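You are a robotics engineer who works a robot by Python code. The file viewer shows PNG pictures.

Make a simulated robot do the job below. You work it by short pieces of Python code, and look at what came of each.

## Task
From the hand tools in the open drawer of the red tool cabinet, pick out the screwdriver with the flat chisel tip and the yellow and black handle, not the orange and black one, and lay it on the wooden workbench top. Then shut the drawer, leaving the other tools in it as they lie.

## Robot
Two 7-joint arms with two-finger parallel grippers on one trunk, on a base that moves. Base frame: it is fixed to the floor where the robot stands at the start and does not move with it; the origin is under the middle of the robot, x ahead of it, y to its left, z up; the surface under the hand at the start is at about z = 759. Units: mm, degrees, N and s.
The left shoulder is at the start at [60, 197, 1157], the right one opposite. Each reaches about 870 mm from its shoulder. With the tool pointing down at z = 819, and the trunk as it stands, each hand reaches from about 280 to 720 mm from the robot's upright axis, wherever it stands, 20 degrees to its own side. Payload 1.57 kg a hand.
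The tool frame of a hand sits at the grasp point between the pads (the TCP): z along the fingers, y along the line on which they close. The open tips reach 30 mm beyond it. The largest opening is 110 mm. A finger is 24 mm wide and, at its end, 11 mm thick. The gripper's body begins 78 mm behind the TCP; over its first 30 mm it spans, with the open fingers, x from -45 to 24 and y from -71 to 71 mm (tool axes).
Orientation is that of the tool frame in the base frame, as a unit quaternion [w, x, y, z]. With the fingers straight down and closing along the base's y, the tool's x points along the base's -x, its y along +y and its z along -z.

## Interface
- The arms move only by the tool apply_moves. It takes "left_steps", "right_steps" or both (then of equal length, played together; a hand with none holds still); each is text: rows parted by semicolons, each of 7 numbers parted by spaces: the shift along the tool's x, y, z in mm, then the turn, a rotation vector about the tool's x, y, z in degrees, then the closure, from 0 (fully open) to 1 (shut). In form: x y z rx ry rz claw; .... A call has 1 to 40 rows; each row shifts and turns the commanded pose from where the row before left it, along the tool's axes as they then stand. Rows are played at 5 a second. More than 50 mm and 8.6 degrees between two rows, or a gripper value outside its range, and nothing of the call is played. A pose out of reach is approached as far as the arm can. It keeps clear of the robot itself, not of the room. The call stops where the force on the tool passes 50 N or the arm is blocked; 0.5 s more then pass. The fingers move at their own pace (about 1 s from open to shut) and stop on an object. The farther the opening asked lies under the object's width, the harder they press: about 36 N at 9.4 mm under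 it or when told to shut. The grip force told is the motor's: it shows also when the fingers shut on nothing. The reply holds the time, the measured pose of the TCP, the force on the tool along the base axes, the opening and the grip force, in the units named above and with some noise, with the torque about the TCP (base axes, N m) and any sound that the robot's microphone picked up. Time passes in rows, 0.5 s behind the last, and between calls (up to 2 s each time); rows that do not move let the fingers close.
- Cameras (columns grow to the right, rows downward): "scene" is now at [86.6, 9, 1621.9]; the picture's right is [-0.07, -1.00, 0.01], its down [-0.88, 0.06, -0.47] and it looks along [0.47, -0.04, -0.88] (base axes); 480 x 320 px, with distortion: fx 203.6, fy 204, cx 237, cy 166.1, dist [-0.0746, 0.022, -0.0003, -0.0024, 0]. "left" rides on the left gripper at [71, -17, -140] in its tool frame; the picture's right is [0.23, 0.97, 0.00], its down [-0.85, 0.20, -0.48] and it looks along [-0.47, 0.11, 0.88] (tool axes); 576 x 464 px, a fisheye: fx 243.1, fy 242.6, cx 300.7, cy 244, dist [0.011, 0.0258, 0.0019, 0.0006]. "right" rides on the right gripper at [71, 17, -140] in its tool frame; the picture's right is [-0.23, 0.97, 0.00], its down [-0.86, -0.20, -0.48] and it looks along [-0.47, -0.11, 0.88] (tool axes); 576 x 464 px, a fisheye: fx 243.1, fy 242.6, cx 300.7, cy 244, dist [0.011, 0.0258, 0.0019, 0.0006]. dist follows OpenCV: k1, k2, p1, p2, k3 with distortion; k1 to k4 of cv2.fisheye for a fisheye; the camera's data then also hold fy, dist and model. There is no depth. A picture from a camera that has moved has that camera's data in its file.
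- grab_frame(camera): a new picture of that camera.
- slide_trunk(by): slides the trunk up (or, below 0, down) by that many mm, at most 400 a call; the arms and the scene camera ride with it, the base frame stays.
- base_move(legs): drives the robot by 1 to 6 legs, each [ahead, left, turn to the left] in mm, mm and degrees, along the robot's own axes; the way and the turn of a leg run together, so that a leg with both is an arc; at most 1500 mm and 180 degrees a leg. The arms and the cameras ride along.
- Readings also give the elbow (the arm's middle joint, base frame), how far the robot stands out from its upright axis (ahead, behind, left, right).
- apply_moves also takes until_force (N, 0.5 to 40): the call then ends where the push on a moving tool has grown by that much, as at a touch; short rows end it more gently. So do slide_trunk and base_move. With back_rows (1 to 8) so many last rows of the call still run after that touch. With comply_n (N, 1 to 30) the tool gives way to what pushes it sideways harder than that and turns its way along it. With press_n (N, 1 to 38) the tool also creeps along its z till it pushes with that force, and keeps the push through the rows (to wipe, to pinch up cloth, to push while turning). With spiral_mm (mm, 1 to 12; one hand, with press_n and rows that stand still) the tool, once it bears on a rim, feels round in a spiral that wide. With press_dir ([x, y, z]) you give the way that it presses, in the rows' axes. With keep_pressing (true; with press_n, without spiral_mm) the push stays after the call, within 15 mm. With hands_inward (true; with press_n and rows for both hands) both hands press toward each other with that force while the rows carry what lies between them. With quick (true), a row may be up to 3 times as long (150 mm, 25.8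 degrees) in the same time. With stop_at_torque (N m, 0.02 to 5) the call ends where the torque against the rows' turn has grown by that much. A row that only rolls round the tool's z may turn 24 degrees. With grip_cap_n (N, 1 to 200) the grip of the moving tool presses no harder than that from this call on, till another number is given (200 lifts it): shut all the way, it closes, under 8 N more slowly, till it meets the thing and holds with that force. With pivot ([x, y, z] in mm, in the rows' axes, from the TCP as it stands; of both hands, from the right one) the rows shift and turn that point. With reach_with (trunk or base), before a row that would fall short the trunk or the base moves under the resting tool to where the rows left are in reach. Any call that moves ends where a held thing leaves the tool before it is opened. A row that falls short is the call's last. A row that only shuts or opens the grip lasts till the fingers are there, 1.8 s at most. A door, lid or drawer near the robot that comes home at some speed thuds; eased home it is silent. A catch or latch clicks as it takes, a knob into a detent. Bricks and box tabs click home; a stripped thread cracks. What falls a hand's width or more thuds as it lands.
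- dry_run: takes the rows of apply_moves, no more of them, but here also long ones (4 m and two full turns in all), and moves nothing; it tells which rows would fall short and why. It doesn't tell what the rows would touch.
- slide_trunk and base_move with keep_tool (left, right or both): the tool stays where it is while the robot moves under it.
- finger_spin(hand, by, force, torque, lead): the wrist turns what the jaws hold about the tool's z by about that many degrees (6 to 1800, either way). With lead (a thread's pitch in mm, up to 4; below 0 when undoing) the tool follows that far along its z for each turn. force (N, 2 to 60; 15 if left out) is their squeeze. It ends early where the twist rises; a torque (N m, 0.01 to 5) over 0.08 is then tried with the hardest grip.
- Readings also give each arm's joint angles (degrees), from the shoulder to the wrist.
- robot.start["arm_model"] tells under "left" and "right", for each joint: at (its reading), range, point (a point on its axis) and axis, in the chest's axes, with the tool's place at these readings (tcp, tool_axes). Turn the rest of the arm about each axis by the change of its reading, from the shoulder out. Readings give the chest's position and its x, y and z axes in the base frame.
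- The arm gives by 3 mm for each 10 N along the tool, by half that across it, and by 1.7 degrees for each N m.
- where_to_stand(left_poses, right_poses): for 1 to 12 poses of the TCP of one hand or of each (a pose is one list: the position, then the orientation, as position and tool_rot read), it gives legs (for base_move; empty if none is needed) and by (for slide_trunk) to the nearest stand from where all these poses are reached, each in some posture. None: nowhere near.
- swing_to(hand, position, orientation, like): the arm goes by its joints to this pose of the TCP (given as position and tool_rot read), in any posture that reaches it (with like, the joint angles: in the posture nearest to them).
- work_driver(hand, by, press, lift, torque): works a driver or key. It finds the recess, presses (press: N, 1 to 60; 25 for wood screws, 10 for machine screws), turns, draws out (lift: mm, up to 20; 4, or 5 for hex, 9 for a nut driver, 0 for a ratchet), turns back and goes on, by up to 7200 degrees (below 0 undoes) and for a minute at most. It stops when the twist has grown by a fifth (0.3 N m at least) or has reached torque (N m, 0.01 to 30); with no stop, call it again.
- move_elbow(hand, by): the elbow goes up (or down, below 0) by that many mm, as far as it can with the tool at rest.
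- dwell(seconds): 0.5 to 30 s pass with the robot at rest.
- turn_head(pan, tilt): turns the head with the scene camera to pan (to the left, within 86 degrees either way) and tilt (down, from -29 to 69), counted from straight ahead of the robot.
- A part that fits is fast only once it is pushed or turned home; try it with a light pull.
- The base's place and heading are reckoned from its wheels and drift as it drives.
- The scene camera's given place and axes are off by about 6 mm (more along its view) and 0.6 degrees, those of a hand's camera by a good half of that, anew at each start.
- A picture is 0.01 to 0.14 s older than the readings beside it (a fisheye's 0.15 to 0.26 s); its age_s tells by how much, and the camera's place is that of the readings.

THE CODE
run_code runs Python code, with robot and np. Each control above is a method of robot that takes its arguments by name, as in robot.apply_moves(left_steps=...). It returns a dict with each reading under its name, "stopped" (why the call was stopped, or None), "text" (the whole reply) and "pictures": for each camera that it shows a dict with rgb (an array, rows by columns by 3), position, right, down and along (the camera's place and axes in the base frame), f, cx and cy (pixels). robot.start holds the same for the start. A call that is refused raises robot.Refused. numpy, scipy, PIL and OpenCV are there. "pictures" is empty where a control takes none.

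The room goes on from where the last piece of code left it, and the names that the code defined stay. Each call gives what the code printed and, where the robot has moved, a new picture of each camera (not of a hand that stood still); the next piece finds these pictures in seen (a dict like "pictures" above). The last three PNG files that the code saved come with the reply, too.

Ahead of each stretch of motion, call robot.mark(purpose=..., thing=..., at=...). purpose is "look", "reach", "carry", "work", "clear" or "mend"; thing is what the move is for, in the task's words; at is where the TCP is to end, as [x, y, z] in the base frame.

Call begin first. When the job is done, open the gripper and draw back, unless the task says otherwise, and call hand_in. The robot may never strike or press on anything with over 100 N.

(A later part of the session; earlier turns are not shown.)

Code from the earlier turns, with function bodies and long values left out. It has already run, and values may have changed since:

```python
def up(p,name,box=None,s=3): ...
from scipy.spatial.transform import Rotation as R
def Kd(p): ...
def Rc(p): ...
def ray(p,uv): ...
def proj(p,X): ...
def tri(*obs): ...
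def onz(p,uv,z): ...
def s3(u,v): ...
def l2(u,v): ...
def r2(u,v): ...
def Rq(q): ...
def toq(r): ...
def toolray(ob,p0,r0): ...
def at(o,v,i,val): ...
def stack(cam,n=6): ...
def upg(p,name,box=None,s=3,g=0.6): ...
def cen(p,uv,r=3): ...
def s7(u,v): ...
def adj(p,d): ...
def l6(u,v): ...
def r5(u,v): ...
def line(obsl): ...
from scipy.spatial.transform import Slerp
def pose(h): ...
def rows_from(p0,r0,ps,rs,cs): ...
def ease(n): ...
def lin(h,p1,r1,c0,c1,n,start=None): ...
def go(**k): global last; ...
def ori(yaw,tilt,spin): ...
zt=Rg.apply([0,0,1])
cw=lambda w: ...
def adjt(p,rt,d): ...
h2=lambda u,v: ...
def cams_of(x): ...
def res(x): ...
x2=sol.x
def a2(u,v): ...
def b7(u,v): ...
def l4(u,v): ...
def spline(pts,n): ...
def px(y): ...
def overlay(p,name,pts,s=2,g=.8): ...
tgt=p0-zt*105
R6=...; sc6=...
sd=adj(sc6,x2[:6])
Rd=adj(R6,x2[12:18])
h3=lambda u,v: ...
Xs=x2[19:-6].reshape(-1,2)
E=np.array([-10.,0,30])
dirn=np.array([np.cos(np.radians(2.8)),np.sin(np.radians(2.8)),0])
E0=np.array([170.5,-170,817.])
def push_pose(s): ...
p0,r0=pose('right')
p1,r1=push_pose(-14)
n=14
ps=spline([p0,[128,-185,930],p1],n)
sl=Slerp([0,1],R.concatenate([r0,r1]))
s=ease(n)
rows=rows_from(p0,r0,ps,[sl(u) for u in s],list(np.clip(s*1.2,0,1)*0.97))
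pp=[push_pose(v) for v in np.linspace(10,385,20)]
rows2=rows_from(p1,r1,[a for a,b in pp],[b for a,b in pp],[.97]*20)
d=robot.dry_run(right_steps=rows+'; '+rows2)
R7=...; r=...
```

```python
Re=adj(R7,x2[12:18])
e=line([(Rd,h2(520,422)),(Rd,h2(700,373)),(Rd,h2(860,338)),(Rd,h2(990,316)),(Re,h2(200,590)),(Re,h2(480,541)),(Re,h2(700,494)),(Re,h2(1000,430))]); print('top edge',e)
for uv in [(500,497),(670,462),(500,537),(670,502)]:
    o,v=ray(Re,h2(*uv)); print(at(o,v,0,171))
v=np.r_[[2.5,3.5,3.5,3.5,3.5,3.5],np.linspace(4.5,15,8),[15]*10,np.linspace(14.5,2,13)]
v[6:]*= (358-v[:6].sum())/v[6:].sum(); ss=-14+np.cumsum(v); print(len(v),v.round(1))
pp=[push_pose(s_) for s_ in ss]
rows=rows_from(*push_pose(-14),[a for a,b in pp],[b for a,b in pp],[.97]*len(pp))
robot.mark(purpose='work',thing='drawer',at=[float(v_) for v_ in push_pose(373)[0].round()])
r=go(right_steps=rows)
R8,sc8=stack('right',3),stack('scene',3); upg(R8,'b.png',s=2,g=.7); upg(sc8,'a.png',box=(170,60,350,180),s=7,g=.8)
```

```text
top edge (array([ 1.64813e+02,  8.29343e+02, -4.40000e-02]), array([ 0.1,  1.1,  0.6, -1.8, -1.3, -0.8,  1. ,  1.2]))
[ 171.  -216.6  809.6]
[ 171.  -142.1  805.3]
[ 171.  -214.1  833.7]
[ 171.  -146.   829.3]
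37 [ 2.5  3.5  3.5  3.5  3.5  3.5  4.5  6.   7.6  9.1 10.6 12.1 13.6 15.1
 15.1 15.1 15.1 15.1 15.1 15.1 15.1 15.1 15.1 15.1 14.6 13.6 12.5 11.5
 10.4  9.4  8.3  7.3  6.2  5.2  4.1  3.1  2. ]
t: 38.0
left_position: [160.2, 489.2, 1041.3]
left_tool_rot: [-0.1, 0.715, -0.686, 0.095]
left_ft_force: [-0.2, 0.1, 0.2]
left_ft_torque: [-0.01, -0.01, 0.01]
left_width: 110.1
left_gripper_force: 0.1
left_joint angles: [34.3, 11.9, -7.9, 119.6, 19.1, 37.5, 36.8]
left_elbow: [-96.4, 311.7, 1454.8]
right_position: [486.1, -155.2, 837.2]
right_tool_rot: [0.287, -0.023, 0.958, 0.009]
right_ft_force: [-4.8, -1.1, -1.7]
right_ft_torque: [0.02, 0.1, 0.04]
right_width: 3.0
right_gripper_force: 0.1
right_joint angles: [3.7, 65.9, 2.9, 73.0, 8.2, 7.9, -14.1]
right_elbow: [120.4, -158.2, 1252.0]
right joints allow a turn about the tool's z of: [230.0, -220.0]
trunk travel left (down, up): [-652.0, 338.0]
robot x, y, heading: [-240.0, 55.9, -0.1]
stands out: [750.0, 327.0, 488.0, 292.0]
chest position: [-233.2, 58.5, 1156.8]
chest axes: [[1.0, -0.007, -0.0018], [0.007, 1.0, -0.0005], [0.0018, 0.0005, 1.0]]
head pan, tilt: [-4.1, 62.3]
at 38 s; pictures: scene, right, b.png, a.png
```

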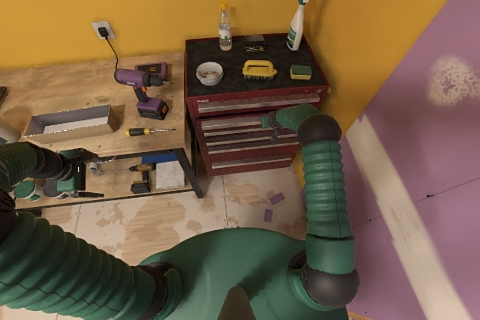

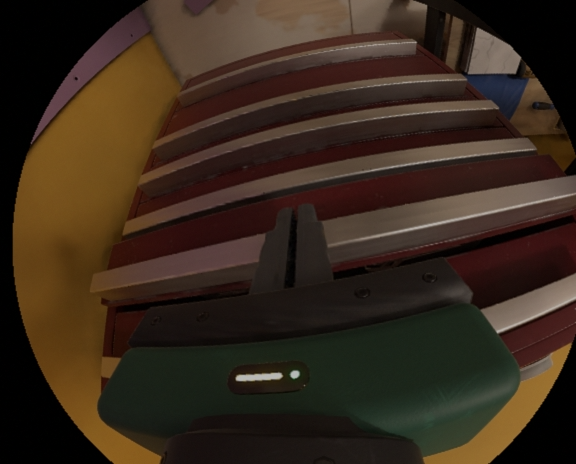

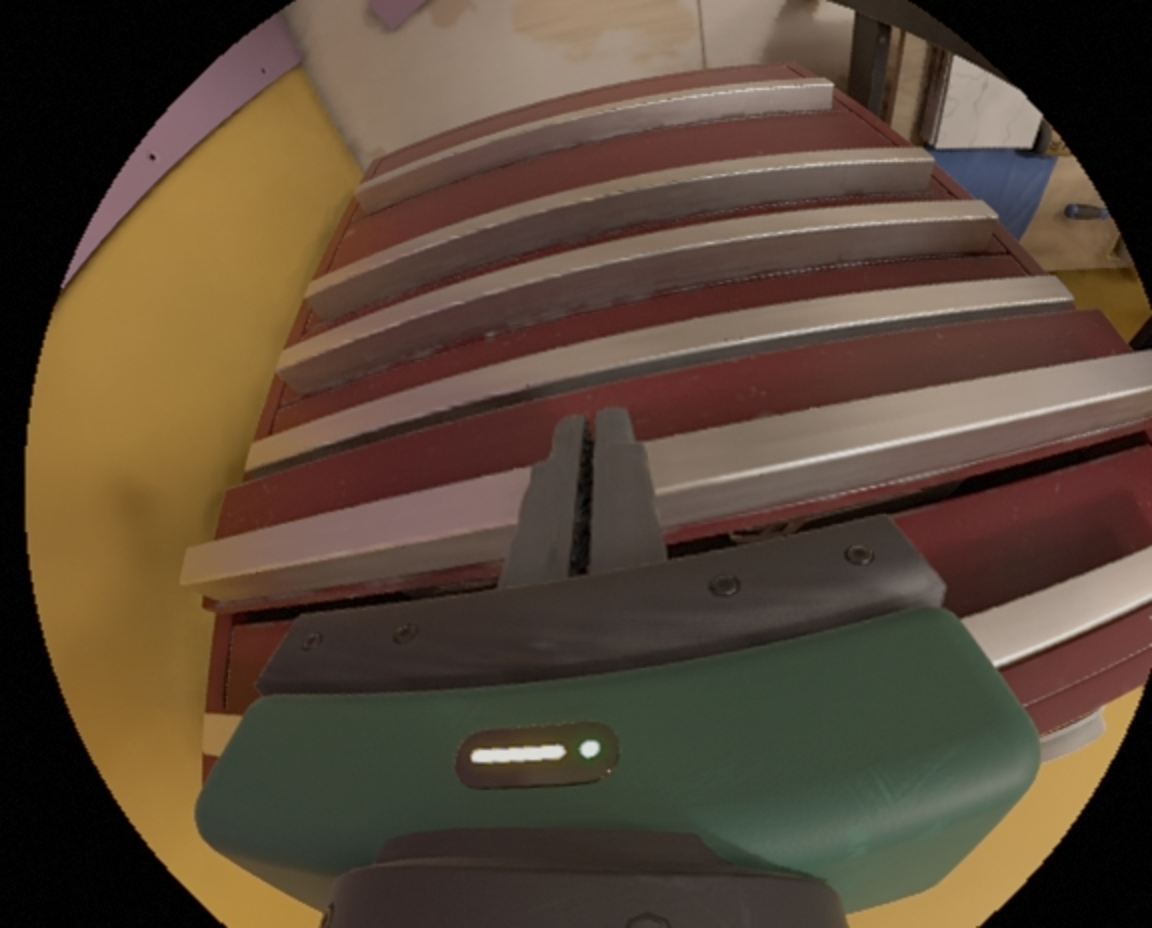

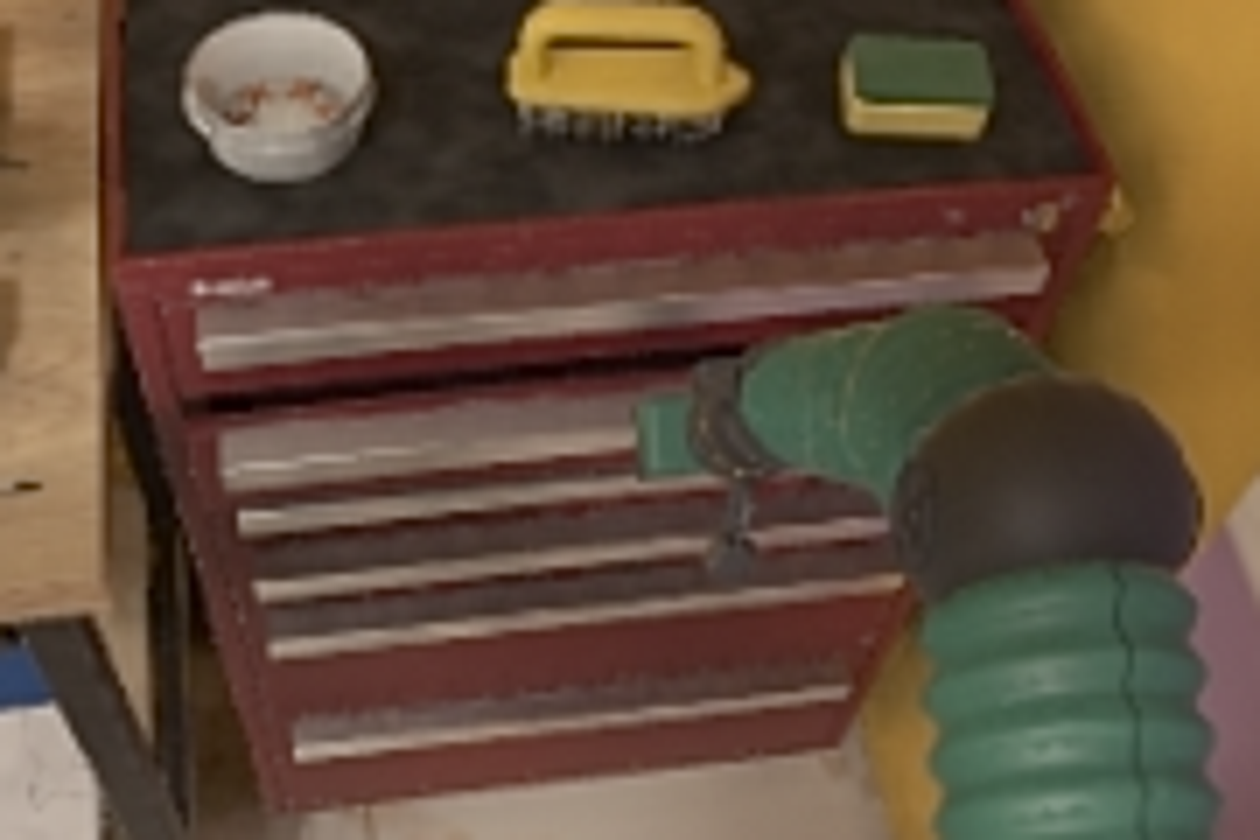

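```python
p0,r0=pose('right')
ds=np.cumsum([2.5,3.5,4,4,4,3.5,3,2.5]+[2]*9)
rows=rows_from(p0,r0,[p0+dirn*d_ for d_ in ds],[r0]*len(ds),[.97]*len(ds))
r=go(right_steps=rows,until_force=14)
R9,sc9=stack('right',3),stack('scene',3); upg(R9,'b.png',s=2,g=.7); upg(sc9,'a.png',box=(170,60,350,180),s=7,g=.8)
p0,r0=pose('right'); print(p0+r0.apply(E))
```

```text
t: 41.3
left_position: [160.2, 489.2, 1041.3]
left_tool_rot: [-0.1, 0.715, -0.686, 0.095]
left_ft_force: [-0.9, -0.9, 0.7]
left_ft_torque: [0.01, 0.0, 0.01]
left_width: 110.1
left_gripper_force: 0.1
left_joint angles: [34.3, 11.9, -7.9, 119.6, 19.1, 37.5, 36.8]
left_elbow: [-96.4, 311.2, 1455.9]
right_position: [515.7, -154.3, 838.6]
right_tool_rot: [0.286, -0.022, 0.958, 0.008]
right_ft_force: [-4.0, -0.1, 0.7]
right_ft_torque: [-0.04, 0.02, 0.04]
right_width: 3.0
right_gripper_force: 0.0
right_joint angles: [2.0, 70.9, 0.8, 61.4, 8.3, 14.7, -12.4]
right_elbow: [127.4, -152.5, 1223.9]
right joints allow a turn about the tool's z of: [220.0, -210.0]
trunk travel left (down, up): [-652.0, 338.0]
robot x, y, heading: [-239.9, 55.9, -0.1]
stands out: [779.0, 327.0, 488.0, 292.0]
chest position: [-233.4, 58.6, 1156.8]
chest axes: [[1.0, -0.0069, -0.0016], [0.0069, 1.0, -0.0005], [0.0016, 0.0005, 1.0]]
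head pan, tilt: [-4.1, 62.3]
heard: click
stopped in row 14 (right hand): the force on the tool changed by as much as was asked; the commanded pose now lies on the row's line, as far along as the tool got
[ 540.4815236  -153.087011    818.99375747]
at 41 s; pictures: scene, right, b.png, a.png
```

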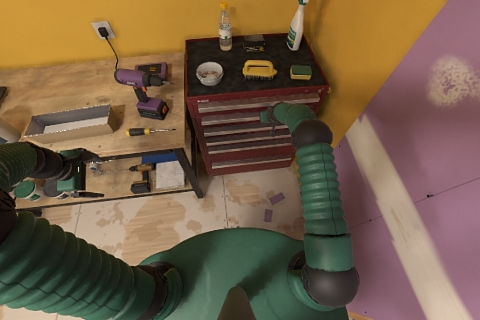

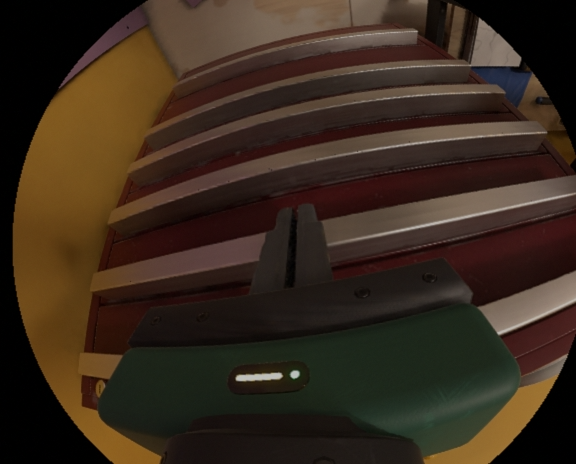

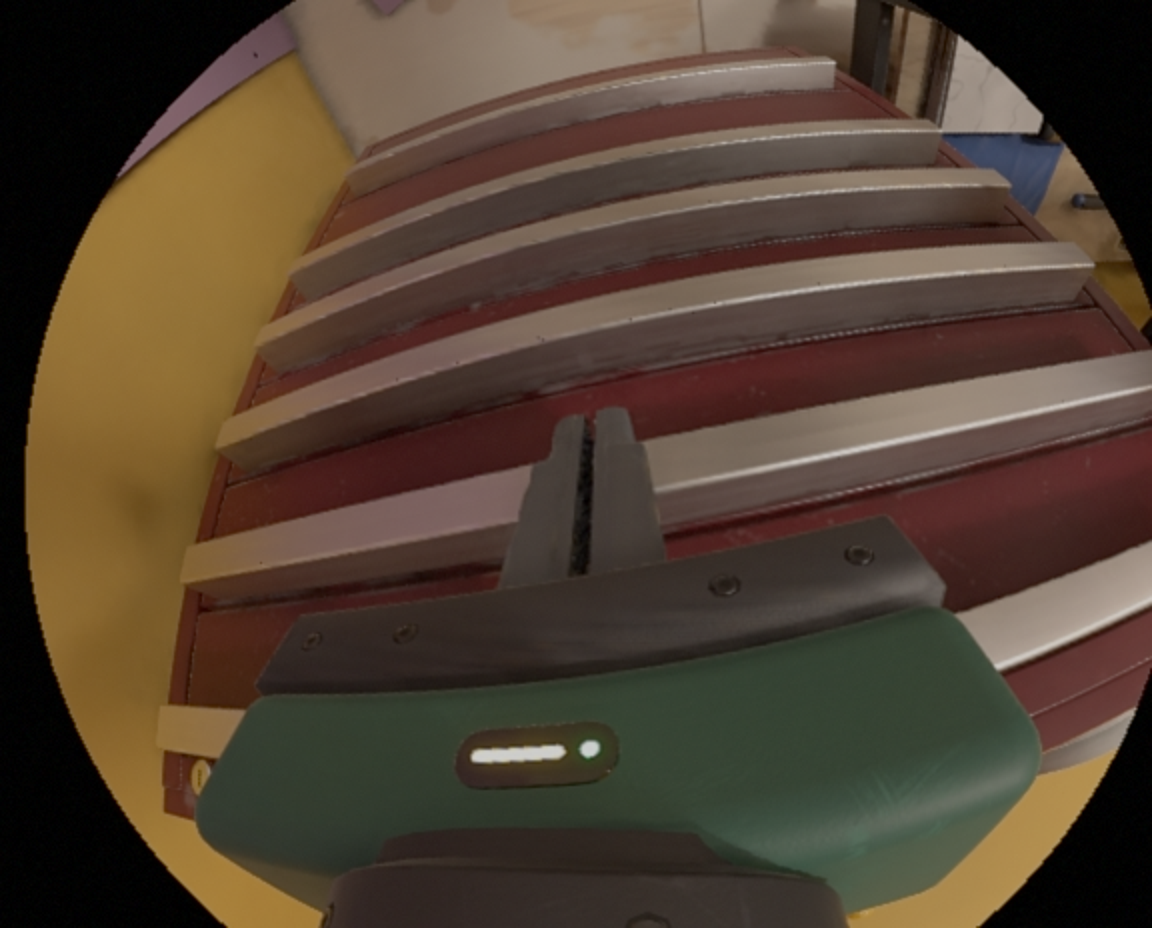

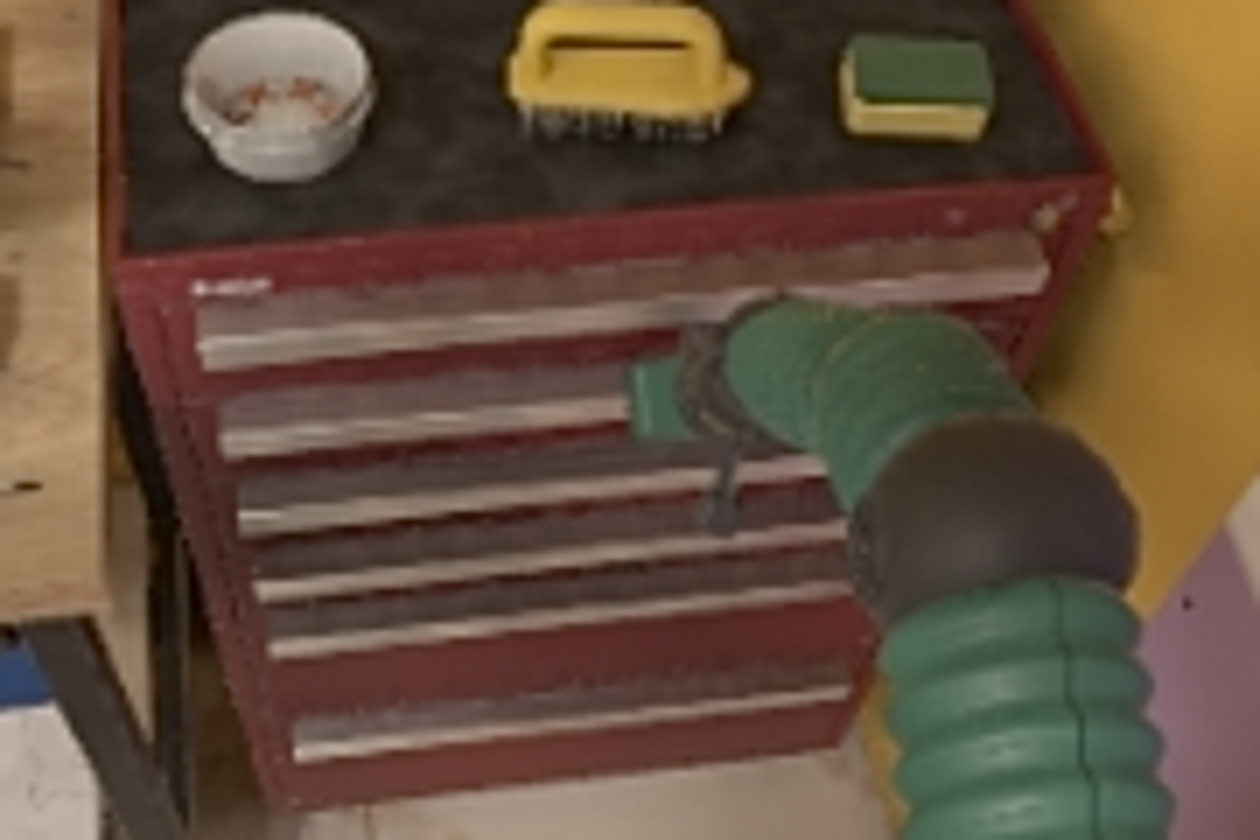

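```python
p0,r0=pose('right'); tgt=p0-dirn*130+[0,0,35]; s=ease(8)
robot.mark(purpose='clear',thing='drawer',at=[float(v) for v in tgt.round()])
r=go(right_steps=rows_from(p0,r0,[p0+(tgt-p0)*u for u in s],[r0]*8,[.97,.9,.75,.6,.45,.3,.15,0]))
R10,sc10=stack('right',3),stack('scene',3); upg(R10,'b.png',s=2,g=.7); upg(sc10,'a.png',box=(90,0,350,190),s=5,g=.8)
```

```text
t: 43.1
left_position: [160.5, 489.2, 1041.2]
left_tool_rot: [-0.099, 0.715, -0.686, 0.094]
left_ft_force: [0.1, 1.3, 1.1]
left_ft_torque: [-0.02, -0.01, -0.03]
left_width: 110.1
left_gripper_force: 0.0
left_joint angles: [34.3, 11.9, -7.9, 119.6, 19.1, 37.5, 36.8]
left_elbow: [-96.4, 311.2, 1455.9]
right_position: [387.5, -160.6, 872.7]
right_tool_rot: [0.291, -0.024, 0.956, 0.009]
right_ft_force: [0.3, 0.5, 0.1]
right_ft_torque: [0.0, -0.04, 0.01]
right_width: 109.9
right_gripper_force: 0.0
right_joint angles: [10.0, 48.9, 8.3, 104.5, 5.6, -6.8, -15.5]
right_elbow: [78.3, -184.9, 1335.2]
right joints allow a turn about the tool's z of: [320.0, -230.0]
trunk travel left (down, up): [-652.0, 338.0]
robot x, y, heading: [-240.0, 55.9, -0.1]
stands out: [655.0, 327.0, 488.0, 292.0]
chest position: [-233.1, 58.5, 1156.8]
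chest axes: [[1.0, -0.007, -0.002], [0.007, 1.0, -0.0005], [0.002, 0.0005, 1.0]]
head pan, tilt: [-4.1, 62.3]
at 43 s; pictures: scene, right, b.png, a.png
```

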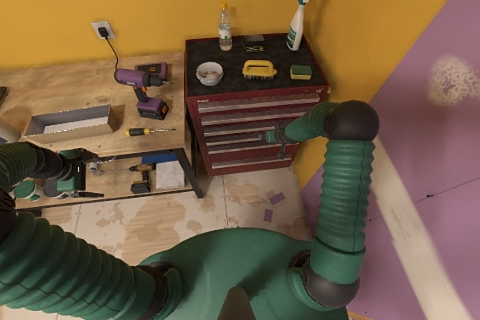

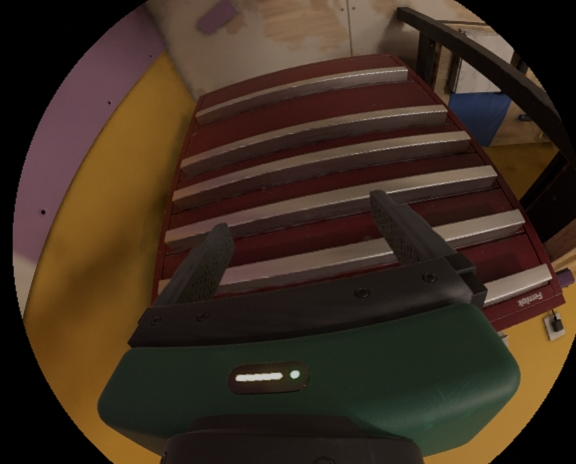

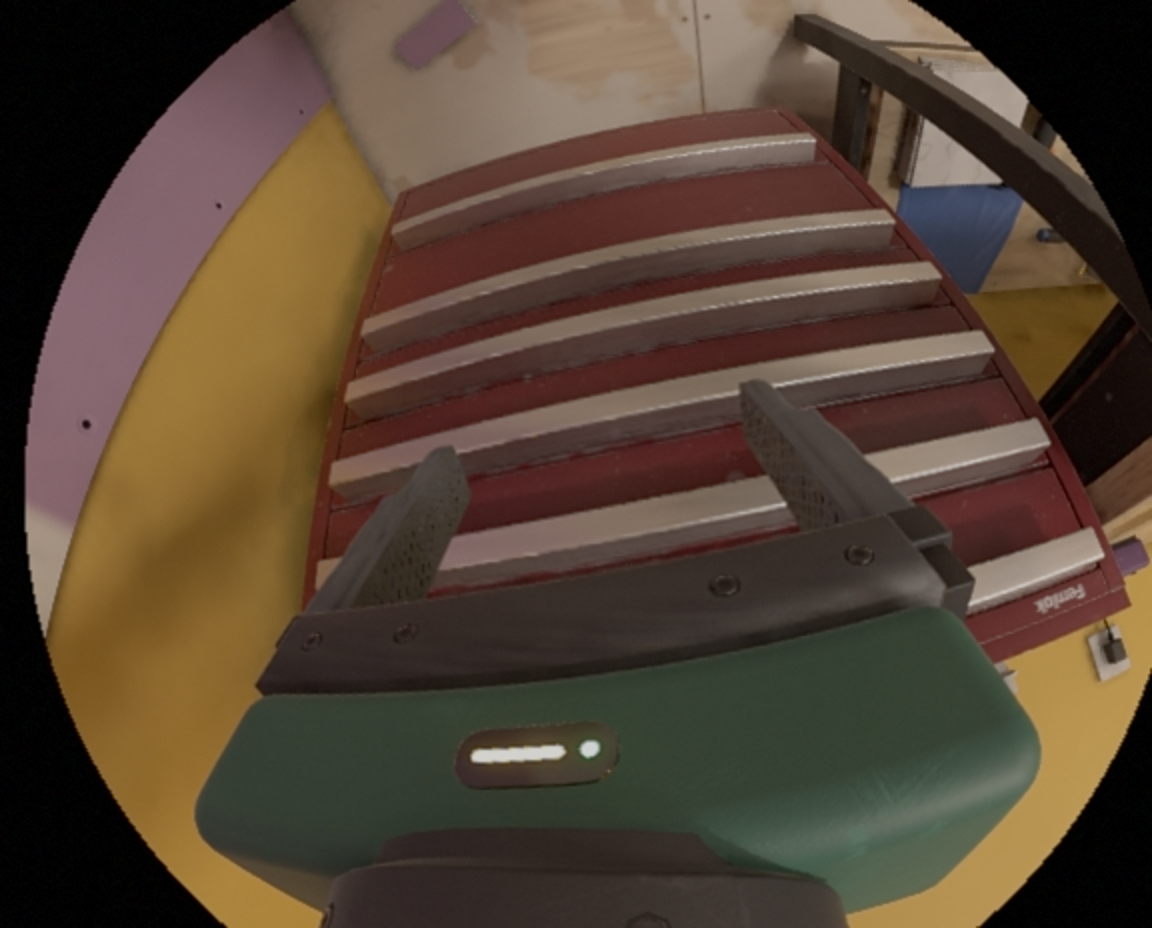

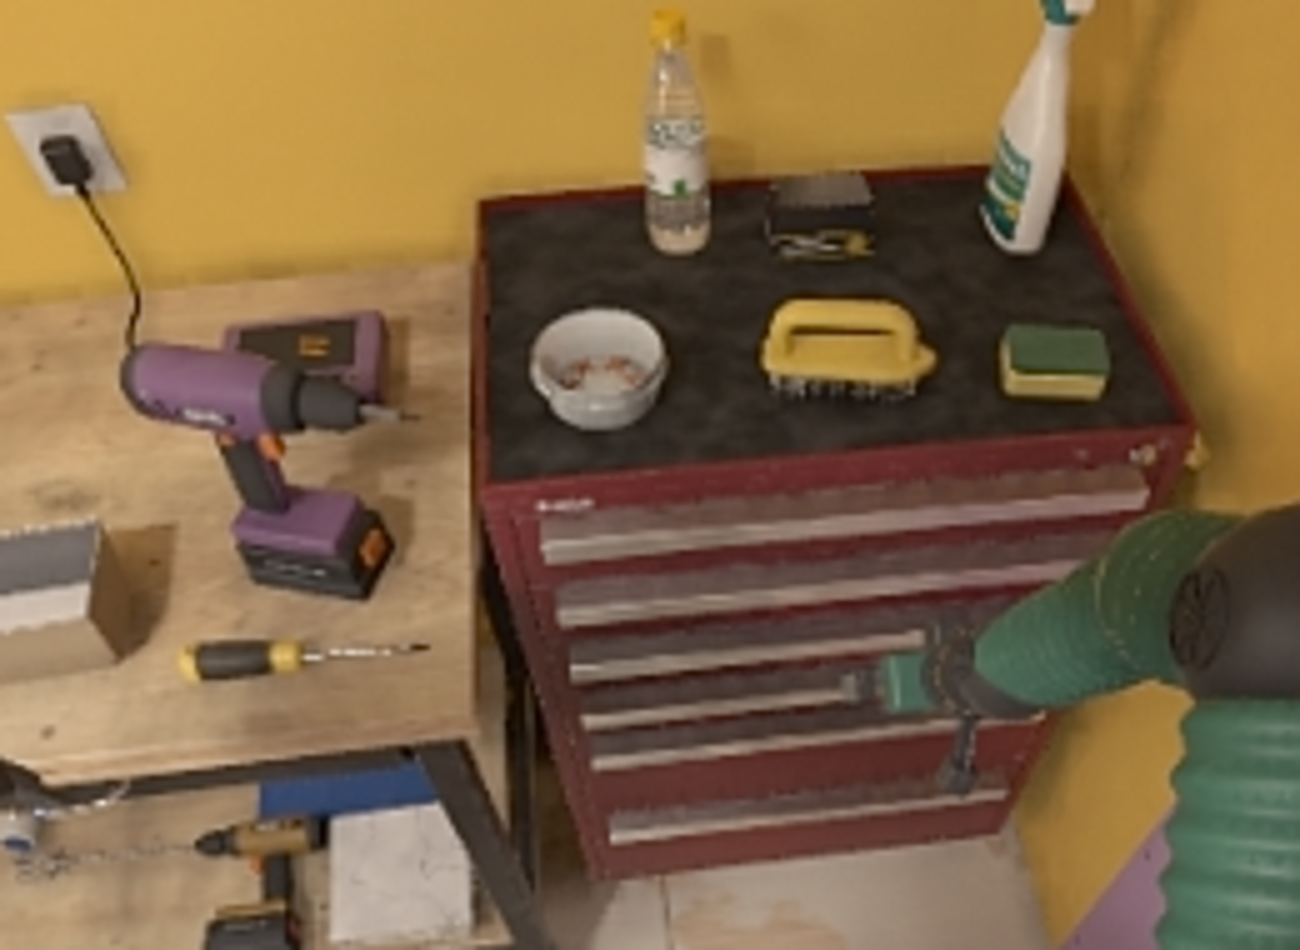

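Request:
hand_in()

```text
Handed in.
```

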